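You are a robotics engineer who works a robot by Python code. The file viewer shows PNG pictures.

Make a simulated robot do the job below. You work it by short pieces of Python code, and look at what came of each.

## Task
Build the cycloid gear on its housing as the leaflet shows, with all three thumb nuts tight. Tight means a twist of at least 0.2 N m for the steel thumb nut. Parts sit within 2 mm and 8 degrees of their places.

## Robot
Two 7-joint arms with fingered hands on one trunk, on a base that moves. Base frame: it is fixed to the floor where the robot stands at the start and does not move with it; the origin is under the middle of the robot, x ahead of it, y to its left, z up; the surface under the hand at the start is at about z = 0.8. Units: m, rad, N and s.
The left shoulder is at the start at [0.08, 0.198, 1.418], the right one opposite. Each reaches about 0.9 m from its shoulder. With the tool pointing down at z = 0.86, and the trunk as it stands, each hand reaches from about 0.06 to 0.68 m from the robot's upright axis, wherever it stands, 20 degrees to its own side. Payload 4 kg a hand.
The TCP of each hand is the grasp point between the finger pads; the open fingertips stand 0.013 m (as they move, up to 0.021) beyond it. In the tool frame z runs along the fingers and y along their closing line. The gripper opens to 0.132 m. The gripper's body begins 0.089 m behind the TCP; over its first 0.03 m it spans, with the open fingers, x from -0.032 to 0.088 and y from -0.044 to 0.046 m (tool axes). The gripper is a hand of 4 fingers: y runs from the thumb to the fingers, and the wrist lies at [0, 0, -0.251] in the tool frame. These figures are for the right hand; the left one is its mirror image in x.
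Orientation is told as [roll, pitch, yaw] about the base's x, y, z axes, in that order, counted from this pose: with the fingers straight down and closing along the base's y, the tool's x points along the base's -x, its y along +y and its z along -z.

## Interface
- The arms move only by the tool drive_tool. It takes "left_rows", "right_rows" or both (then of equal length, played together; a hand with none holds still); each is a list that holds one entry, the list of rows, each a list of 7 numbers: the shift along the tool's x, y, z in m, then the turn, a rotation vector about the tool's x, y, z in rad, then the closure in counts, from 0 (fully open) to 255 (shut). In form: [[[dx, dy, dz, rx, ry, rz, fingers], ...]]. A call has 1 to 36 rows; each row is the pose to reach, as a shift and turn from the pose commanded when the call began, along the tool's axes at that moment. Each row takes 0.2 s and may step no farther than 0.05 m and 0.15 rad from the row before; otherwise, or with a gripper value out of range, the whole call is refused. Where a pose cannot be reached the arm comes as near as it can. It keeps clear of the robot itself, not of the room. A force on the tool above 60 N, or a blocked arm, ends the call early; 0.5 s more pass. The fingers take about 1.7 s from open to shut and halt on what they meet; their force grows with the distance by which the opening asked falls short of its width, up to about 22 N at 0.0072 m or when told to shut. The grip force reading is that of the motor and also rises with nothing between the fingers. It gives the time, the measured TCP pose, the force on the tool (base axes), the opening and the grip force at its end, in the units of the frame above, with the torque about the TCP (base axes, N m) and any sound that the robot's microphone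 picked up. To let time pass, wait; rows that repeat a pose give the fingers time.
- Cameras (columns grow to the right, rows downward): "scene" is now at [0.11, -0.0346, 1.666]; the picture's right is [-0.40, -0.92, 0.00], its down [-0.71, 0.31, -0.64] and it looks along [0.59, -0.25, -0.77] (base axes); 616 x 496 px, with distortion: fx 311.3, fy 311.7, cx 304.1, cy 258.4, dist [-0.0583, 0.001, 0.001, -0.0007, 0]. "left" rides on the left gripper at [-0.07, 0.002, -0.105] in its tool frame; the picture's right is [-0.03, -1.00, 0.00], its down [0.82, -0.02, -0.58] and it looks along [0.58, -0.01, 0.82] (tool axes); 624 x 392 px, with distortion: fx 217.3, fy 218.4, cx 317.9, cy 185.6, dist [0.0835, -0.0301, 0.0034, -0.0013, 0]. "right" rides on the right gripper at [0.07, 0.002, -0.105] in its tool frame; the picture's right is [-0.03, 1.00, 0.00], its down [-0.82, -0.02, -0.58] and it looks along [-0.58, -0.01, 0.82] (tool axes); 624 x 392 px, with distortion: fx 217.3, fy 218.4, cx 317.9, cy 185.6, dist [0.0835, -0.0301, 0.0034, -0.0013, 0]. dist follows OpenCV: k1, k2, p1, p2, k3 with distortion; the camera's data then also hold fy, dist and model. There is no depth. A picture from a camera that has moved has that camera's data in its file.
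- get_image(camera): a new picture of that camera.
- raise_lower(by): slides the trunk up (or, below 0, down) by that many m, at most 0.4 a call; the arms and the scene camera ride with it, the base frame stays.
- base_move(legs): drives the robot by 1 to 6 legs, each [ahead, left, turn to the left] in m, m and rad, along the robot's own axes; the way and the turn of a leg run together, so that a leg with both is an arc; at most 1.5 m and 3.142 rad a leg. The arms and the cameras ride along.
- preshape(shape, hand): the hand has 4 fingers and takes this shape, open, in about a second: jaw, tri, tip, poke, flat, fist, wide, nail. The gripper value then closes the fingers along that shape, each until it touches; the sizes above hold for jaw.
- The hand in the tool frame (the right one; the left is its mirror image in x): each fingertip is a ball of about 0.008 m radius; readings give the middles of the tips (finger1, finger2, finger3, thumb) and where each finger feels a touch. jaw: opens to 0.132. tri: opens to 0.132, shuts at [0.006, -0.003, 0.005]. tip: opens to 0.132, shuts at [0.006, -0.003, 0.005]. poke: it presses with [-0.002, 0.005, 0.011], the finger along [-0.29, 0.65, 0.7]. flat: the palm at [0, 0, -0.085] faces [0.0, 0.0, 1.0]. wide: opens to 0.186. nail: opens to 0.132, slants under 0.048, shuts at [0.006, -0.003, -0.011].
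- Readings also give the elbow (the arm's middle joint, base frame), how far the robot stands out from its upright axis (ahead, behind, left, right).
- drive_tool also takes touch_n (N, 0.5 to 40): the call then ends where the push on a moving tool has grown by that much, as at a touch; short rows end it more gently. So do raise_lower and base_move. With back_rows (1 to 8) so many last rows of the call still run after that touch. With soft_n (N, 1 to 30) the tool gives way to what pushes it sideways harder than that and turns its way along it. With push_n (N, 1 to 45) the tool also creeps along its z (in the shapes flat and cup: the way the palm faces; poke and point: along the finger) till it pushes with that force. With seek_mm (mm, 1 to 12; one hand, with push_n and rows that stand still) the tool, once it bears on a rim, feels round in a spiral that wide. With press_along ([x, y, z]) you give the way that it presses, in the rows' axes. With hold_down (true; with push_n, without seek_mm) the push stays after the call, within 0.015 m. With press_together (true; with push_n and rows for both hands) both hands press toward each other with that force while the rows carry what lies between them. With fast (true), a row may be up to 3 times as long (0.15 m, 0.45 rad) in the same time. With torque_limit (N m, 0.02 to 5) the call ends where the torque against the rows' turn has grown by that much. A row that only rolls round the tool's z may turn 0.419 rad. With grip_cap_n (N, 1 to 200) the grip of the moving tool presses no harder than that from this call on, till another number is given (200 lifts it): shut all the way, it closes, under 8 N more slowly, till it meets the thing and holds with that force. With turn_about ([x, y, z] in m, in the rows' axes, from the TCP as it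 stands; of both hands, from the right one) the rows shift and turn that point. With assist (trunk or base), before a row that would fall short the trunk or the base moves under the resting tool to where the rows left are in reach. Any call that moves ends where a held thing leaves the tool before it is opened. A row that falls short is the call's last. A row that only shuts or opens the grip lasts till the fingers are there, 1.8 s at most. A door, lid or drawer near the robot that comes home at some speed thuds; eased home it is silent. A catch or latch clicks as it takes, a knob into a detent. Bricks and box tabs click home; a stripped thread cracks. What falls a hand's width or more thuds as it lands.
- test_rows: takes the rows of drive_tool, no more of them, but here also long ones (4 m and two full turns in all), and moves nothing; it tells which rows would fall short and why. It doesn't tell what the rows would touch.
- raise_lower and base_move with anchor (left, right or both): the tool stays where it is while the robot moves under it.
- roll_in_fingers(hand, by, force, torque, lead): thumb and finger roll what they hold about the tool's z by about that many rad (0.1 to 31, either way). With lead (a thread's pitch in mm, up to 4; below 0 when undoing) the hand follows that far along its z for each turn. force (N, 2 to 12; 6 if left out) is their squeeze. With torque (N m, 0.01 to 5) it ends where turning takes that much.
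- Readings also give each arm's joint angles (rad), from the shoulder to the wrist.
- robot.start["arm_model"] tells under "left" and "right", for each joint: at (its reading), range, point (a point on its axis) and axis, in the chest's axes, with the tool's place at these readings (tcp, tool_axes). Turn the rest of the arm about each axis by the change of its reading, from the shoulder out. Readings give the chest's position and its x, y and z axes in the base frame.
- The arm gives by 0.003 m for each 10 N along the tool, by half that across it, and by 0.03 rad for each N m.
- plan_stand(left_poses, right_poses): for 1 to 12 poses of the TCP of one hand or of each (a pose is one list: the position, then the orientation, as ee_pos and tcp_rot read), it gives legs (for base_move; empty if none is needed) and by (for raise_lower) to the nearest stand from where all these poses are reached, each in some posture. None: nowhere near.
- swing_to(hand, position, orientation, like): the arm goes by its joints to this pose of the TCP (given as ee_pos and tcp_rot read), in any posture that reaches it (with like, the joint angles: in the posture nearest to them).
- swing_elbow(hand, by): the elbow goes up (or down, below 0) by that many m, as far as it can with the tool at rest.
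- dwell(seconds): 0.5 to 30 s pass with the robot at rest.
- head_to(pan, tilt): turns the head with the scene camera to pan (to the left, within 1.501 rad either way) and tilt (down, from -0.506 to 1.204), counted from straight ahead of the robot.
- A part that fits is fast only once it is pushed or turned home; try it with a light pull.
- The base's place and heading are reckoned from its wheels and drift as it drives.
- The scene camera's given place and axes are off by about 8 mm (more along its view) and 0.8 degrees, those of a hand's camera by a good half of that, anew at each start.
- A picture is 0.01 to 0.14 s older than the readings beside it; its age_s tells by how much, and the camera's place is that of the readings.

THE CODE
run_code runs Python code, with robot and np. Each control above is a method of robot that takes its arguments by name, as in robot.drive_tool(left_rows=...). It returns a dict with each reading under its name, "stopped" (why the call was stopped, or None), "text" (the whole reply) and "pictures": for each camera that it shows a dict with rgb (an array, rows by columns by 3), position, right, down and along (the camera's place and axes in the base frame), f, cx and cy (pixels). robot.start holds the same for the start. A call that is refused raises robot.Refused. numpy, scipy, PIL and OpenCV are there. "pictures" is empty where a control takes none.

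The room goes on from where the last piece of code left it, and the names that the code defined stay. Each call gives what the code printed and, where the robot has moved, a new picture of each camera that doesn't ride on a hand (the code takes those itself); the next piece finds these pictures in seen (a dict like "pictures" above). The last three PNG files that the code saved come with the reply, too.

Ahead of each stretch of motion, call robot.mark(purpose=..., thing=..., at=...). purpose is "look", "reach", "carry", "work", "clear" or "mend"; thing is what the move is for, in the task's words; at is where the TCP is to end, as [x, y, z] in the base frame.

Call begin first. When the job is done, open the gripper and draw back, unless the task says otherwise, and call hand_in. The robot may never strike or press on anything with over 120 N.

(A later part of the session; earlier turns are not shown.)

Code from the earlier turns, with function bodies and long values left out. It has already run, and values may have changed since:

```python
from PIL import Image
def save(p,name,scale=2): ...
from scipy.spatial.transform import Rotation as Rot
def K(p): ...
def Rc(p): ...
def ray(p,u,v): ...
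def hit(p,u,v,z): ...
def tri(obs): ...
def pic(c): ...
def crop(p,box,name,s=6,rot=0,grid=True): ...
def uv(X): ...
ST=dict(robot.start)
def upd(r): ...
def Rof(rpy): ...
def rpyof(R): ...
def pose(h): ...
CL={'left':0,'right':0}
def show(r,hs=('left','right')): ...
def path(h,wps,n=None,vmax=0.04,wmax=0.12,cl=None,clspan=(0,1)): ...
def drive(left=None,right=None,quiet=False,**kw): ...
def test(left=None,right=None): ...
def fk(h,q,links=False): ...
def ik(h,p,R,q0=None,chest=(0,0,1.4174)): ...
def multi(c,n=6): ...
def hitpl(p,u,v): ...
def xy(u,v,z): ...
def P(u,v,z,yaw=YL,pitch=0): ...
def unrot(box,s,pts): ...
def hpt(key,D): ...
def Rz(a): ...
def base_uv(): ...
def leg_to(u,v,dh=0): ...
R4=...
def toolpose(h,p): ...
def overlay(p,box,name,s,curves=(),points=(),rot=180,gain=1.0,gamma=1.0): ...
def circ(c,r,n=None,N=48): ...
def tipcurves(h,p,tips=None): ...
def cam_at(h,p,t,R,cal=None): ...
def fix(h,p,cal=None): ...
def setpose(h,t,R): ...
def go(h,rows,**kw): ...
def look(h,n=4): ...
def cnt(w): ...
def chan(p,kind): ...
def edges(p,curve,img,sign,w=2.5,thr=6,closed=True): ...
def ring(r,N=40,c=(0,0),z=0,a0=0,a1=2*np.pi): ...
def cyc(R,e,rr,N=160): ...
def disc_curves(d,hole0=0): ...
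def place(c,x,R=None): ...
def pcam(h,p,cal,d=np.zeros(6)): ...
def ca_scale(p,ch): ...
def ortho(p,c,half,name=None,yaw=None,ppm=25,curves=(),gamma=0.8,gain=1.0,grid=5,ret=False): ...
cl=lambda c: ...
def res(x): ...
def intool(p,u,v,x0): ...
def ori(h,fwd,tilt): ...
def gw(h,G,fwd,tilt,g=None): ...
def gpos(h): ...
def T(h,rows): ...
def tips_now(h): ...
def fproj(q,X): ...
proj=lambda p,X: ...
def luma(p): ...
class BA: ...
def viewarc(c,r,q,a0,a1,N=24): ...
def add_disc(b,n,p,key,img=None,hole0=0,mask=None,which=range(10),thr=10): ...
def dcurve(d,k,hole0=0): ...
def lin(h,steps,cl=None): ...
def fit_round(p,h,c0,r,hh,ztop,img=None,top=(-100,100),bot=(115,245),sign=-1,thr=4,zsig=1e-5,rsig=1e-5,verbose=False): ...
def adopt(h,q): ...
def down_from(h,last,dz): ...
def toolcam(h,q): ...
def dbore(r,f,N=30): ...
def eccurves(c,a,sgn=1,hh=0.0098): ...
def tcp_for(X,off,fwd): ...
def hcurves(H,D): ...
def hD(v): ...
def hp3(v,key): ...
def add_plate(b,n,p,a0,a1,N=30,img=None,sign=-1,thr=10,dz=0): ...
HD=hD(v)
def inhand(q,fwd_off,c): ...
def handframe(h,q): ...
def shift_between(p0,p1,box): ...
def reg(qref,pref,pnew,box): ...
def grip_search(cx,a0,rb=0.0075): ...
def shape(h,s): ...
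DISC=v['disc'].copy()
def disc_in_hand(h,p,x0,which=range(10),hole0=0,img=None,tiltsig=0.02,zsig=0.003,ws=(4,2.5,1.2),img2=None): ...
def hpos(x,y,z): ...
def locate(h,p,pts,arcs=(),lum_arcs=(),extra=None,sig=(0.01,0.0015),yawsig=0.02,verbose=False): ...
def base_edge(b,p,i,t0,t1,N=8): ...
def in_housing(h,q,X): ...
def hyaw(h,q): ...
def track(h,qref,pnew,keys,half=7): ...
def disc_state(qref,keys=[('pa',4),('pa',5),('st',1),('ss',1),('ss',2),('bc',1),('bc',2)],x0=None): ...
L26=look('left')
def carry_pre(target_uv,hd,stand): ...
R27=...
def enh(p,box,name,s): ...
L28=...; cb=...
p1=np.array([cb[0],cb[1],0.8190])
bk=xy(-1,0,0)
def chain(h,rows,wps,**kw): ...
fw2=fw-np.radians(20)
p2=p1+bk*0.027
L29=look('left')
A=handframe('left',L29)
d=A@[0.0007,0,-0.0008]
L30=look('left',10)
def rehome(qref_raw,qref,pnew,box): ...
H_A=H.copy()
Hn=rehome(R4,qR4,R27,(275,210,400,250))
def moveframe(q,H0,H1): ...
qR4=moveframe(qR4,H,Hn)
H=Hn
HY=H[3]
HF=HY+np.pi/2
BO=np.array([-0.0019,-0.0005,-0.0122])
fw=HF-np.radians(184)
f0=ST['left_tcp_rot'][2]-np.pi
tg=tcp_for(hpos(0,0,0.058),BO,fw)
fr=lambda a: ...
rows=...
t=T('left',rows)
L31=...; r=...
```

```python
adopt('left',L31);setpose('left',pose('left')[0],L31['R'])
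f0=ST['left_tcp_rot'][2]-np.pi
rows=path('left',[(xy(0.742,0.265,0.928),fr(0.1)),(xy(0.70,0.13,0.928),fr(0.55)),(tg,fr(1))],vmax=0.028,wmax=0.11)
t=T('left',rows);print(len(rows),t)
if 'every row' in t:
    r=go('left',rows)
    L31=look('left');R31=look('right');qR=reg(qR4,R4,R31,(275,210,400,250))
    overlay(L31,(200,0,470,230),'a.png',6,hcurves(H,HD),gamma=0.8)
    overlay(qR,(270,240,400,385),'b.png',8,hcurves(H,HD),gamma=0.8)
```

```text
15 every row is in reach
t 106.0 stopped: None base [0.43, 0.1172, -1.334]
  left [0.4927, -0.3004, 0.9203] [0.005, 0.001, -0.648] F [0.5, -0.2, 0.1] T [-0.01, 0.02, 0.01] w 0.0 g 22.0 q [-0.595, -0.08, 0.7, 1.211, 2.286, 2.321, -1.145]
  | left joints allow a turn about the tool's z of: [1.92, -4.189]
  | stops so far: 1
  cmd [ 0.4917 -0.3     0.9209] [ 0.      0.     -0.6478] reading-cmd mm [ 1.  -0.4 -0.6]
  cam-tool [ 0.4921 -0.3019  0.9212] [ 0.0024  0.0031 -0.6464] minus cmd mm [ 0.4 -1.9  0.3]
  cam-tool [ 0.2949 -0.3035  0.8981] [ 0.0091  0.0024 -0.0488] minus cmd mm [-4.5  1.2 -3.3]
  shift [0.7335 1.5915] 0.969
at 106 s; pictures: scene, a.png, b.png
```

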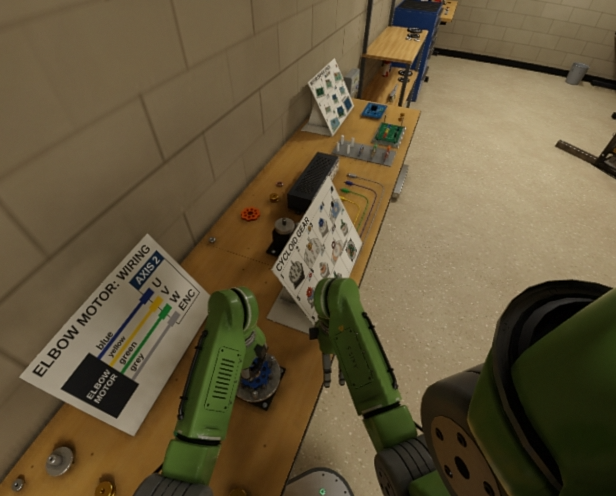

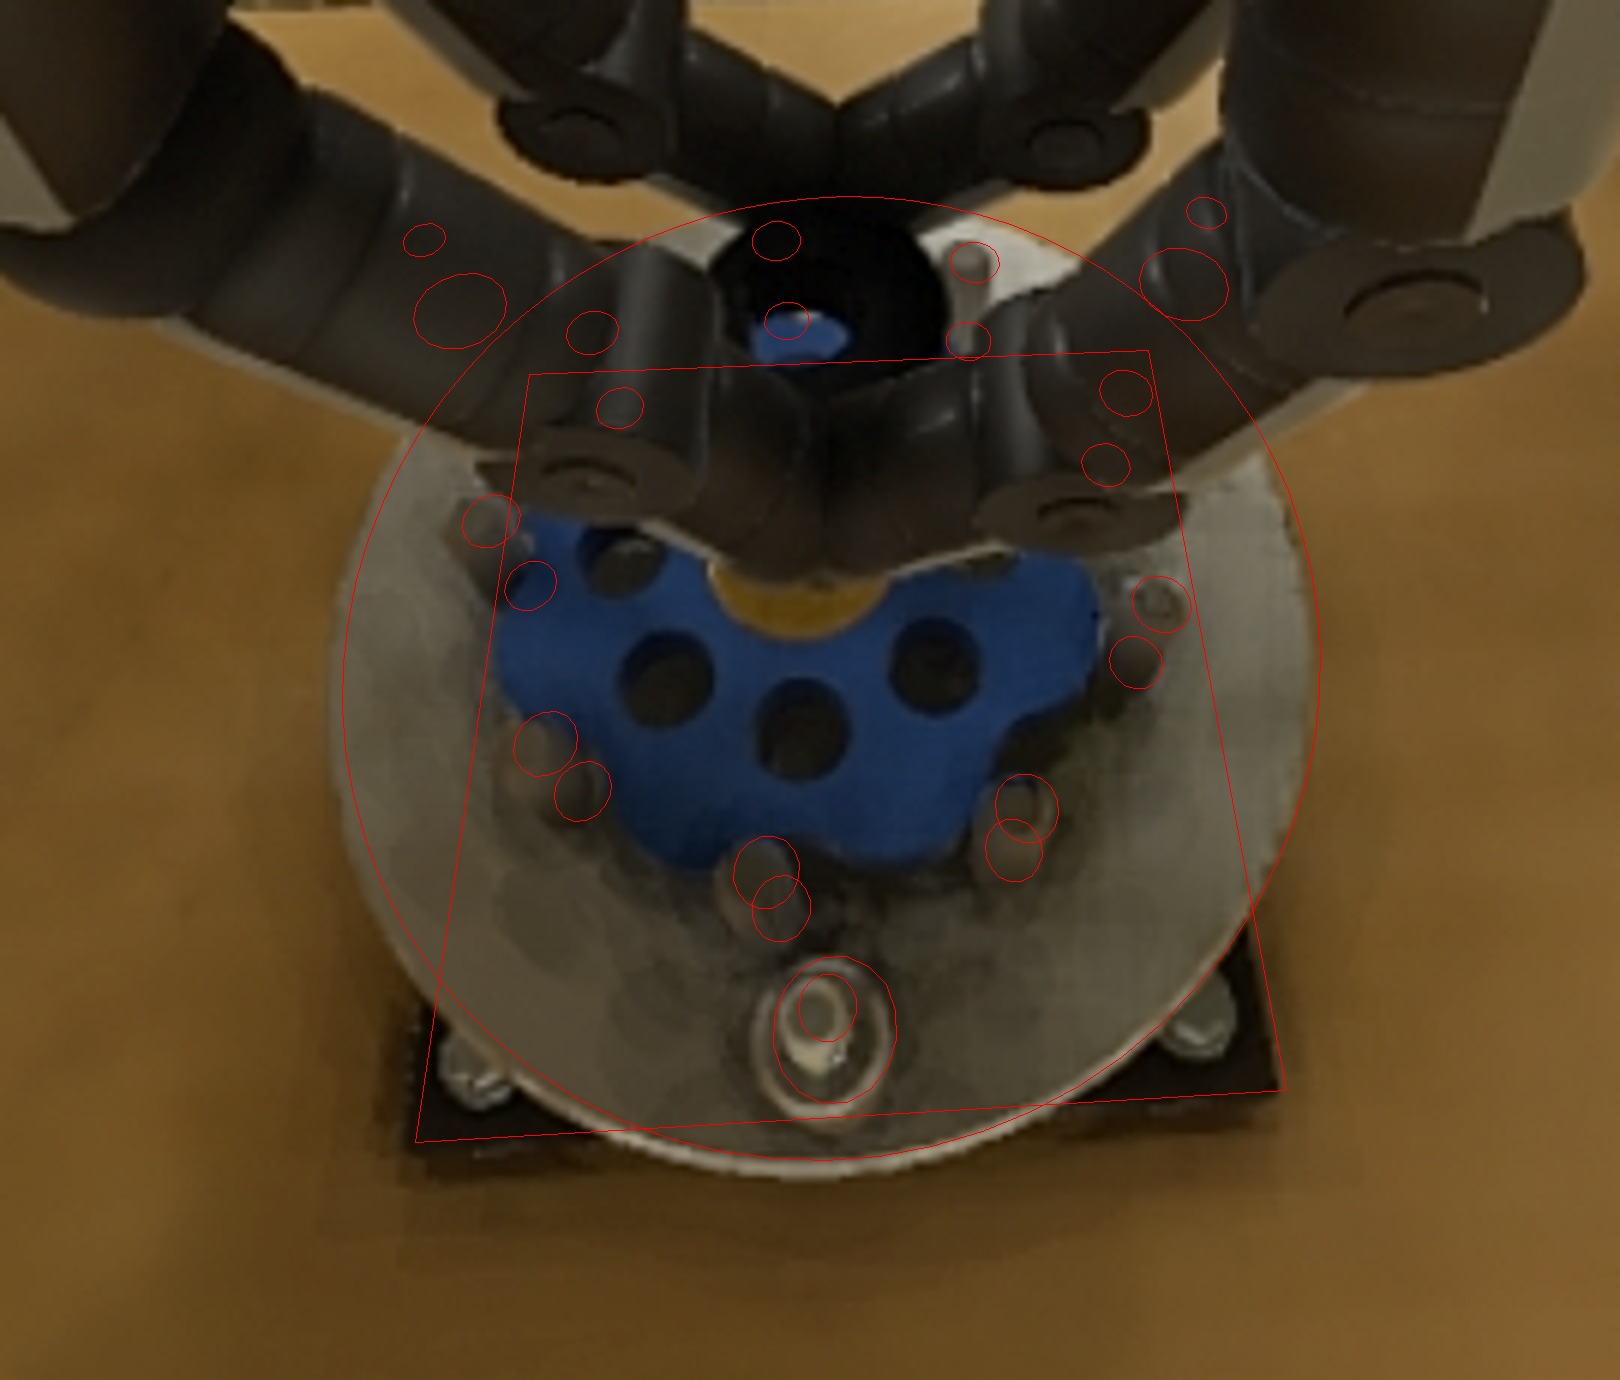

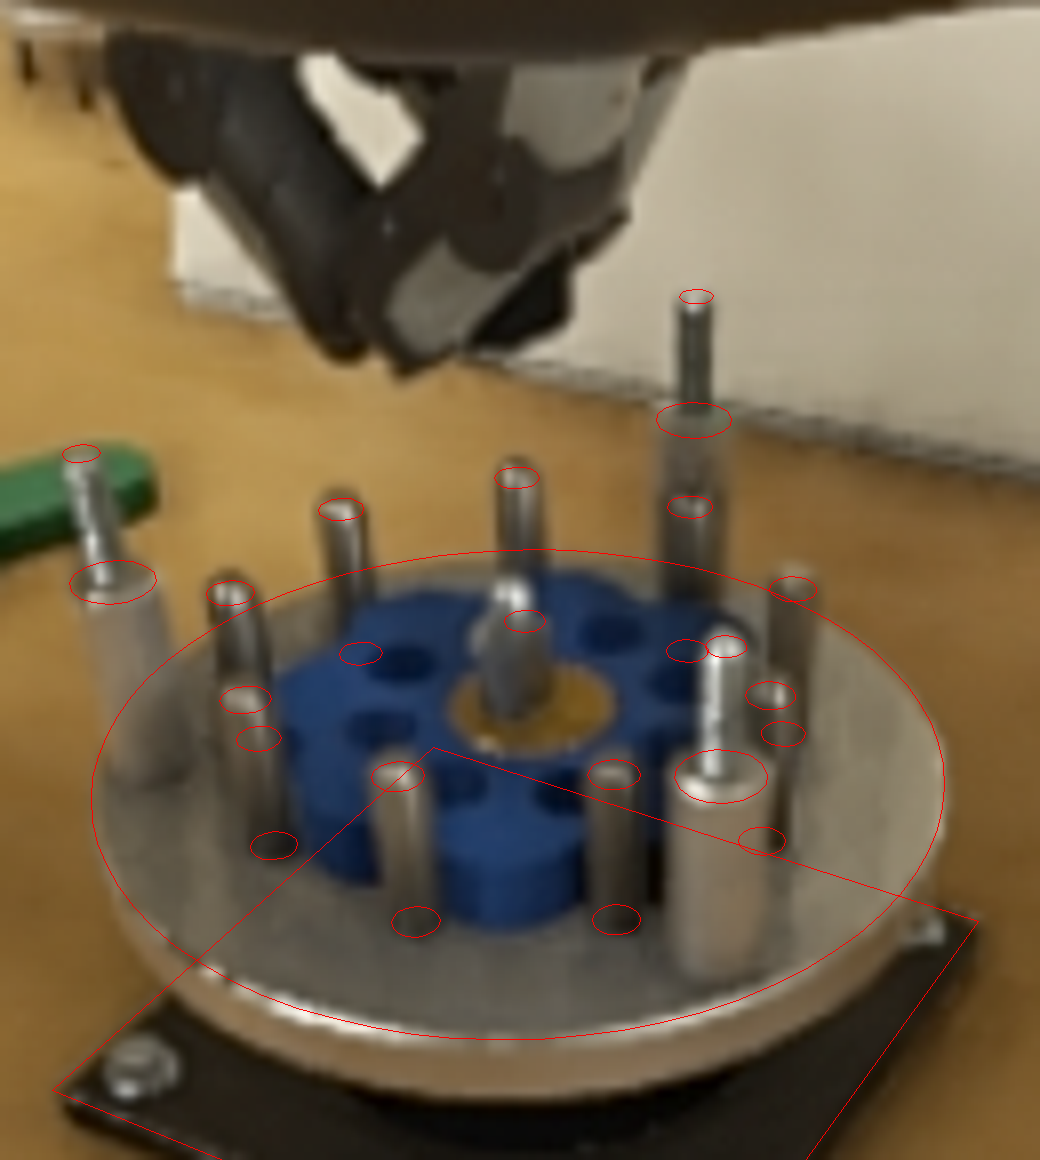

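```python
Hs=H.copy();H=H_A
o26=unrot((230,0,430,210),6,{('pa',4):(438,800),('pa',5):(697,800),('pa',3):(275,627),('pa',6):(883,630),('st',1):(843,872),('ss',1):(824,893),('ss',0):(147,450),('ss',2):(790,147),('st',2):(797,72),('bc',1):(176,1037),('bc',2):(1006,1045)})
q26=locate('left',L26,o26,sig=(0.0007,0.0015),yawsig=0.003)
x0=np.r_[handframe('left',q26).T@(hpos(0.003,0,0.0096)-q26['t']),0,0,0]
xh,_,_=disc_in_hand('left',L26,x0,zsig=0.01,tiltsig=0.005)
BLUEH=np.r_[in_housing('left',q26,xh[:3]),hyaw('left',q26)+xh[3]+np.pi/2];print('blue in housing',BLUEH*1000)
H=Hs
def disc_marks(b,p,pose_,which,hole0=0,img=None):
    for k in which:
        b.edge('p',lambda v,q,k=k:place(dcurve(DISC,k,hole0),pose_)@Rz(v['H'][3]).T+v['H'][:3],luma(p) if img is None else img,-1,thr=6)
o31=unrot((200,0,470,230),6,{('ss',0):(823,1040),('st',0):(820,1016),('pa',3):(1020,800),('pa',4):(1156,602),('pa',6):(970,262)})
qL=locate('left',L31,o31,sig=(0.002,0.0015),yawsig=0.01,extra=lambda b:disc_marks(b,L31,BLUEH,[3,4,5],img=chan(L31,'B')))
print('bore in housing',in_housing('left',qL,BO)*1000,'flat',np.degrees(hyaw('left',qL))+184)
blue_c=[(place(cl(dcurve(DISC,k)),BLUEH)@Rz(H[3]).T+H[:3],(0,255,0)) for k in range(10)]
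overlay(qL,(240,20,430,200),'a.png',8,hcurves(H,HD)+blue_c,gamma=0.7)
```

```text
located: d mm [ 0.2  0.4  0.5 -0.1 -0.4 -1.1] sd [0.14 0.14 0.34 1.41 1.4  1.73] pt res [-1.1  0.9 -0.1 -0.  -0.2  1.2  1.5  0.1 -0.  -1.4 -1.3 -1.5 -0.1  0.6  1.4  1.4  0.4 -1.6  0.5 -0.3  0.1 -0.7]
  disc in hand mm [ -1.01  -1.29 -73.9 ] deg [ 0.24 -0.06 -0.02] med 0.3 267
blue in housing [ 2.7556 -0.5624 10.781  -5.8684]
  located: d mm [ 0.1  1.5  0.7  0.8  0.5 -4.6] sd [0.15 0.15 0.47 1.48 1.48 2.97] pt res [-0.6  0.7  1.  -0.7  0.8 -4.3  0.7 -0.3  2.   1.4]
bore in housing [ 0.0427  0.6398 59.041 ] flat 359.81362183856544
at 106 s; pictures: a.png
```

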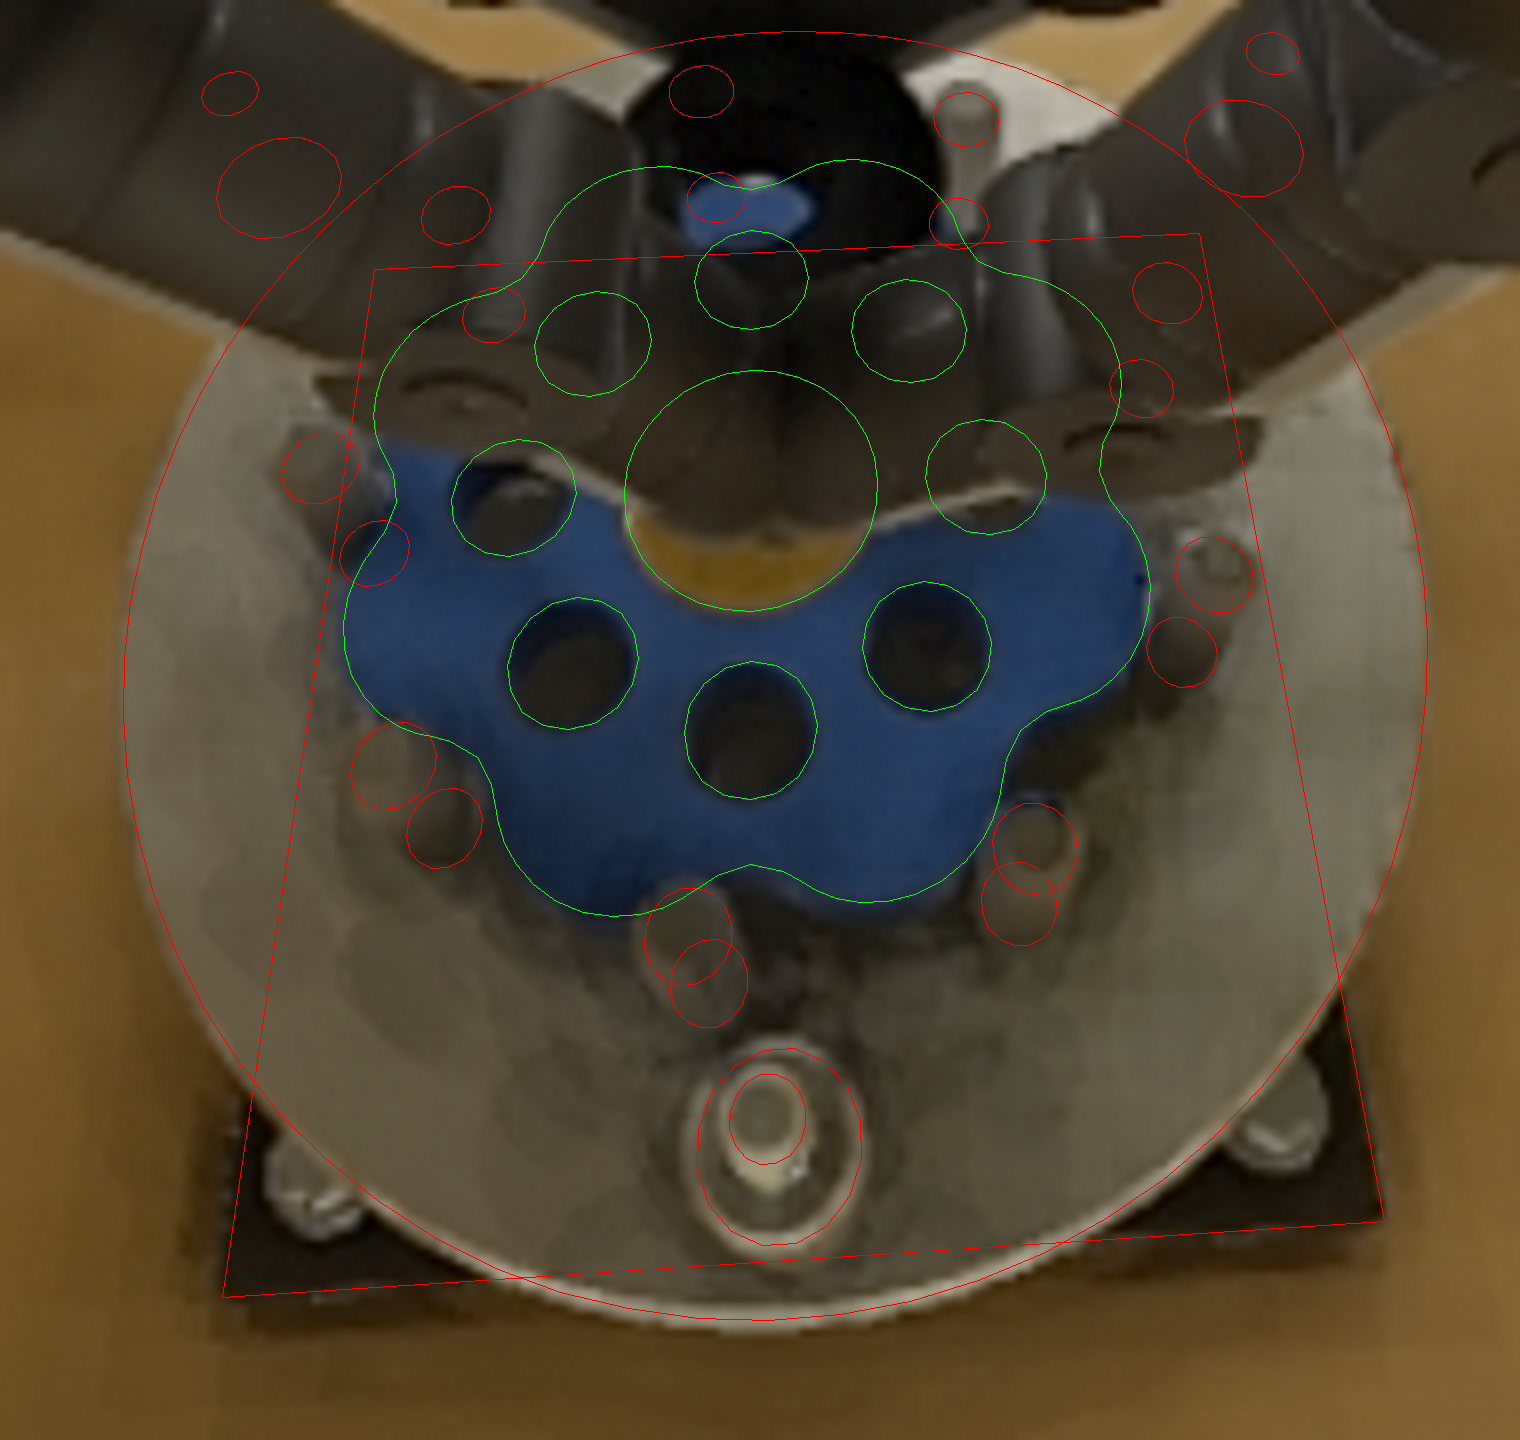

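```python
adopt('left',qL);qL31=qL
d=Rz(H[3])@np.array([0,-0.0006,-0.029])
r=go('left',lin('left',[d*[.5,.5,.15],d*[.9,.9,.45],d*[1,1,.8],d]))
L32=look('left');R32=look('right');qR=reg(qR4,R4,R32,(275,210,400,250))
qL=locate('left',L32,track('left',qL31,L32,[('ss',0),('st',0)],9),sig=(0.002,0.0015),yawsig=0.005,extra=lambda b:disc_marks(b,L32,BLUEH,[3,4,5],img=chan(L32,'B')))
e=in_housing('left',qL,BO);print('bore in housing',e*1000,'flat',np.degrees(hyaw('left',qL))+184)
overlay(qL,(230,0,440,200),'a.png',7,hcurves(H,HD)+blue_c,gamma=0.7)
cur=[(cl(ring(0.0122))+hpos(-0.003,0,z),(0,255,0)) for z in (e[2],e[2]+0.0096)]
overlay(qR,(300,265,370,350),'b.png',13,cur+[np.array([H[:3],H[:3]+[0,0,0.06]])],gamma=0.7)
```

```text
t 107.3 stopped: None base [0.43, 0.1172, -1.334]
  left [0.493, -0.3015, 0.8917] [0.001, -0.001, -0.647] F [0.3, -0.1, -0.9] T [-0.04, -0.03, 0.0] w 0.0 g 22.6 q [-0.597, -0.059, 0.614, 1.208, 2.365, 2.197, -1.061]
  | left joints allow a turn about the tool's z of: [2.094, -4.014]
  | stops so far: 1
  cmd [ 0.4917 -0.3001  0.8929] [ 0.      0.     -0.6478] reading-cmd mm [ 1.3 -1.4 -1.2]
  cam-tool [ 0.492  -0.3001  0.8923] [-0.0004  0.0006 -0.6459] minus cmd mm [ 0.3  0.1 -0.6]
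  cam-tool [ 0.295  -0.3035  0.8982] [ 0.009   0.0026 -0.0488] minus cmd mm [-4.4  1.2 -3.2]
  shift [0.743  1.5753] 0.969
  located: d mm [ 0.4  0.3  1.2  0.4 -0.1 -3.7] sd [0.19 0.14 0.61 1.48 1.48 3.43] pt res [ 0.2 -1.2  1.1  0.5]
bore in housing [-0.6615  0.4616 30.6911] flat 359.9010539334266
at 107 s; pictures: scene, a.png, b.png
```

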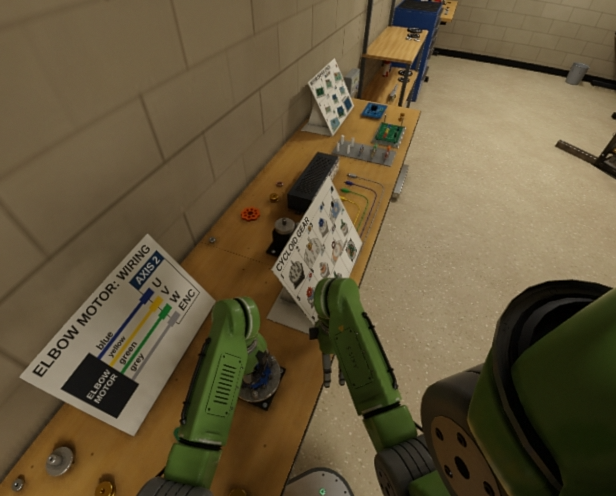

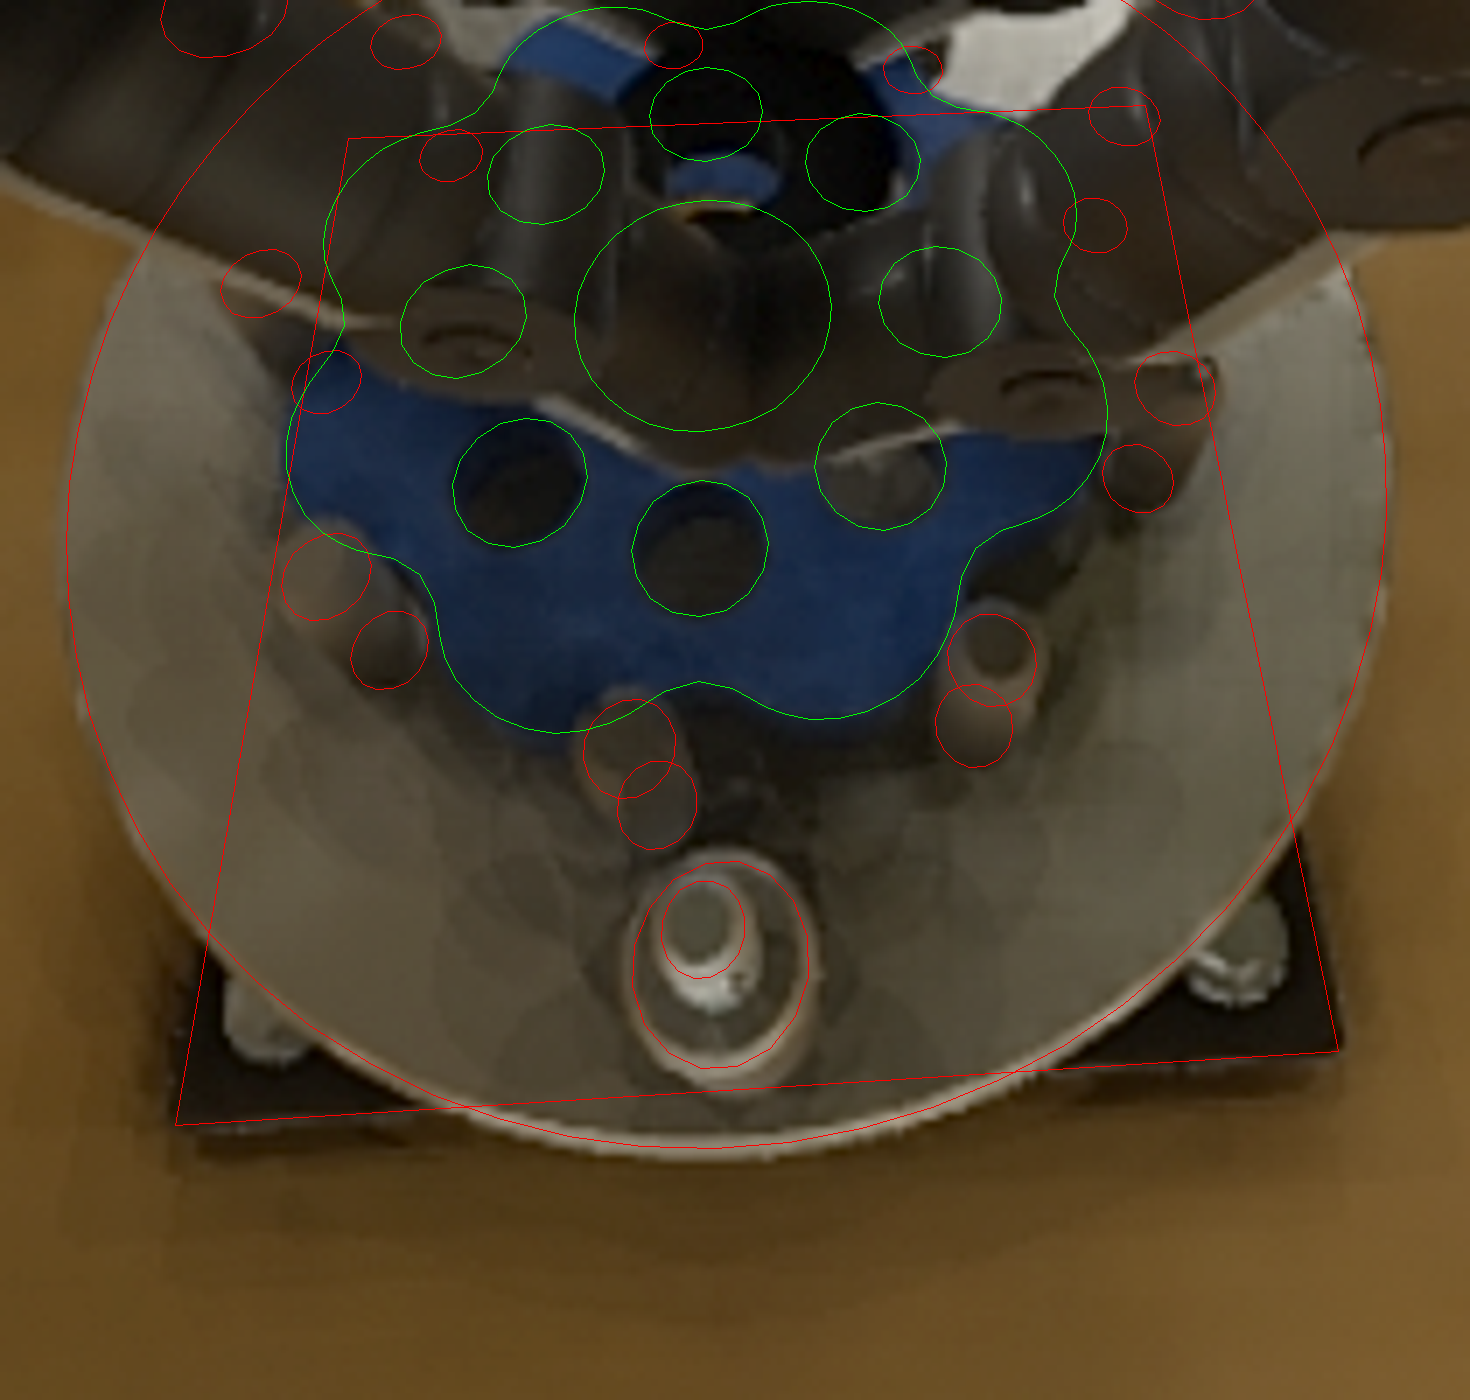

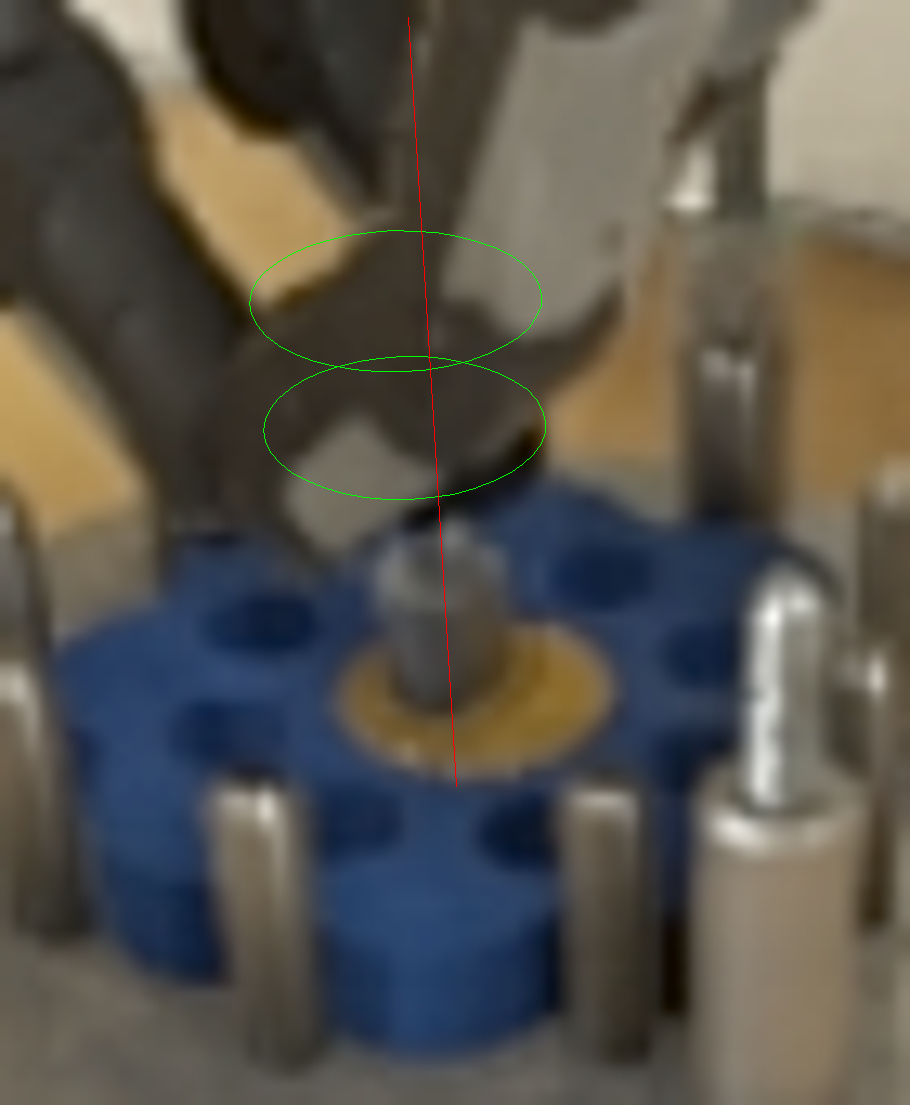

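```python
qL32=qL
d0=Rz(H[3])@np.array([0.0005,-0.00025,0])
zs=[0.001,0.003,0.0055,0.0075,0.009,0.010,0.011,0.012,0.0135,0.015,0.0165,0.018]
r=go('left',lin('left',[d0+[0,0,-z] for z in zs]),touch_n=2.5)
L33=look('left')
overlay(L33,(260,110,420,250),'a.png',8,gamma=0.55)
```

```text
t 110.2 stopped: None base [0.43, 0.1172, -1.334]
  left [0.4932, -0.3007, 0.8733] [0.001, -0.004, -0.648] F [-0.3, -0.2, 0.2] T [0.01, -0.02, 0.04] w 0.0 g 16.9 q [-0.597, -0.04, 0.565, 1.194, 2.409, 2.126, -1.018]
  | left joints allow a turn about the tool's z of: [2.094, -4.014]
  | stops so far: 1
  cmd [ 0.4913 -0.3004  0.8749] [ 0.      0.     -0.6478] reading-cmd mm [ 1.9 -0.3 -1.6]
  cam-tool [ 0.4924 -0.2998  0.8733] [-0.001  -0.0001 -0.6451] minus cmd mm [ 1.2  0.6 -1.6]
at 110 s; pictures: scene, a.png
```

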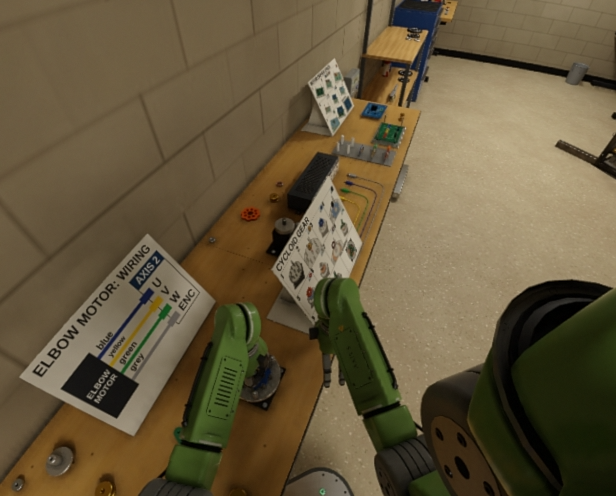

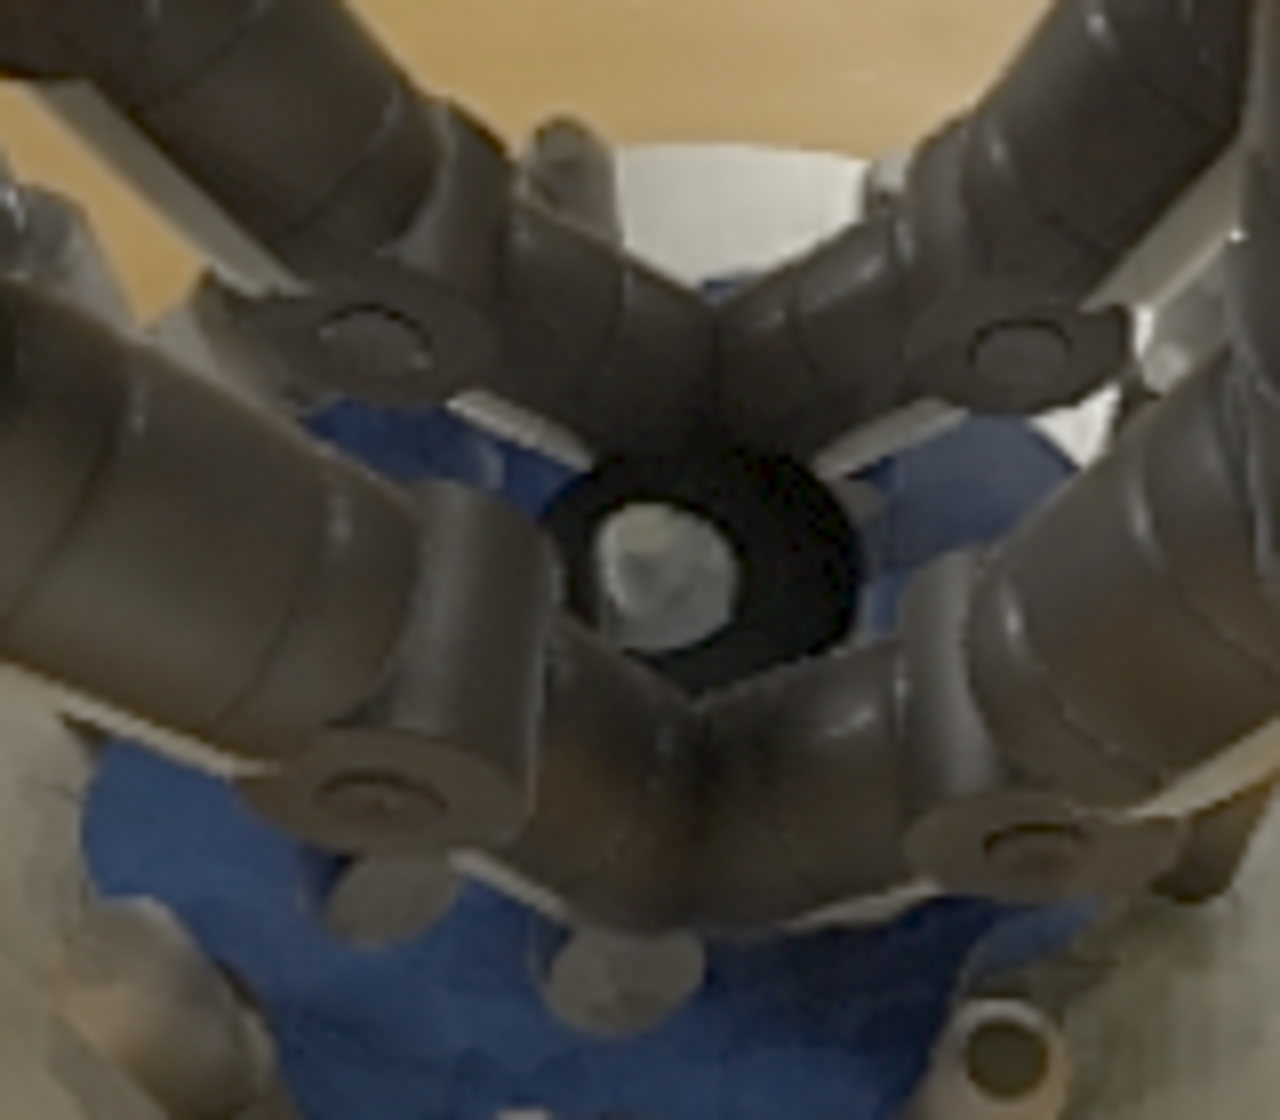

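```python
import inspect
pS=pic('scene');Image.fromarray(pS['rgb']).resize((1232,992),Image.BICUBIC).save('s.png')
pR=look('right');Image.fromarray(pR['rgb']).resize((1248,784),Image.BICUBIC).rotate(180).save('r.png')
pL=look('left');Image.fromarray(pL['rgb']).resize((1248,784),Image.BICUBIC).rotate(180).save('l.png')
print(ST['text'])
```

```text
  cam-tool [ 0.295  -0.3036  0.8982] [ 0.009   0.0026 -0.0489] minus cmd mm [-4.4  1.1 -3.2]
  cam-tool [ 0.4924 -0.2998  0.8733] [-0.001  -0.0001 -0.6451] minus cmd mm [ 1.2  0.6 -1.6]
time: 110.2
left_ee_pos: [0.4932, -0.3007, 0.8733]
left_tcp_rot: [0.001, -0.004, -0.648]
left_force: [-0.3, -0.2, 0.2]
left_ft_torque: [0.01, -0.02, 0.04]
left_width: 0.0
left_grip_force: 16.9
left_shape: jaw
left_fingertips: [[-0.0173, 0.0041, 0.004], [0.0178, 0.0045, 0.005], [0.0179, -0.0051, 0.0044], [-0.0185, -0.0021, 0.0042]]
left_joint angles: [-0.597, -0.04, 0.565, 1.194, 2.409, 2.126, -1.018]
left_elbow: [0.6022, -0.0101, 1.1157]
right_ee_pos: [0.2964, -0.3059, 0.8982]
right_tcp_rot: [0.008, -0.001, -0.049]
right_force: [-0.2, 0.7, 0.6]
right_ft_torque: [0.04, -0.03, 0.05]
right_width: 0.1318
right_grip_force: 0.1
right_shape: jaw
right_fingertips: [[0.017, 0.0743, 0.0047], [-0.0182, 0.0738, 0.0051], [-0.018, -0.0749, 0.005], [0.0178, -0.0731, 0.0048]]
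right_joint angles: [0.101, -0.593, 0.955, 1.403, 2.358, 2.211, -0.599]
right_elbow: [0.2534, -0.0005, 1.1281]
left joints allow a turn about the tool's z of: [2.094, -4.014]
trunk travel left (down, up): [-0.821, 0.019]
robot x, y, heading: [0.43, 0.1172, -1.334]
stands out: [0.504, 0.275, 0.291, 0.322]
chest position: [0.4298, 0.1209, 1.4113]
chest axes: [[0.2347, -0.9721, -0.0014], [0.9721, 0.2347, 0.0007], [-0.0003, -0.0015, 1.0]]
head pan, tilt: [-0.408, 0.876]
stops so far: 1
at 110 s; pictures: s.png, r.png, l.png
```

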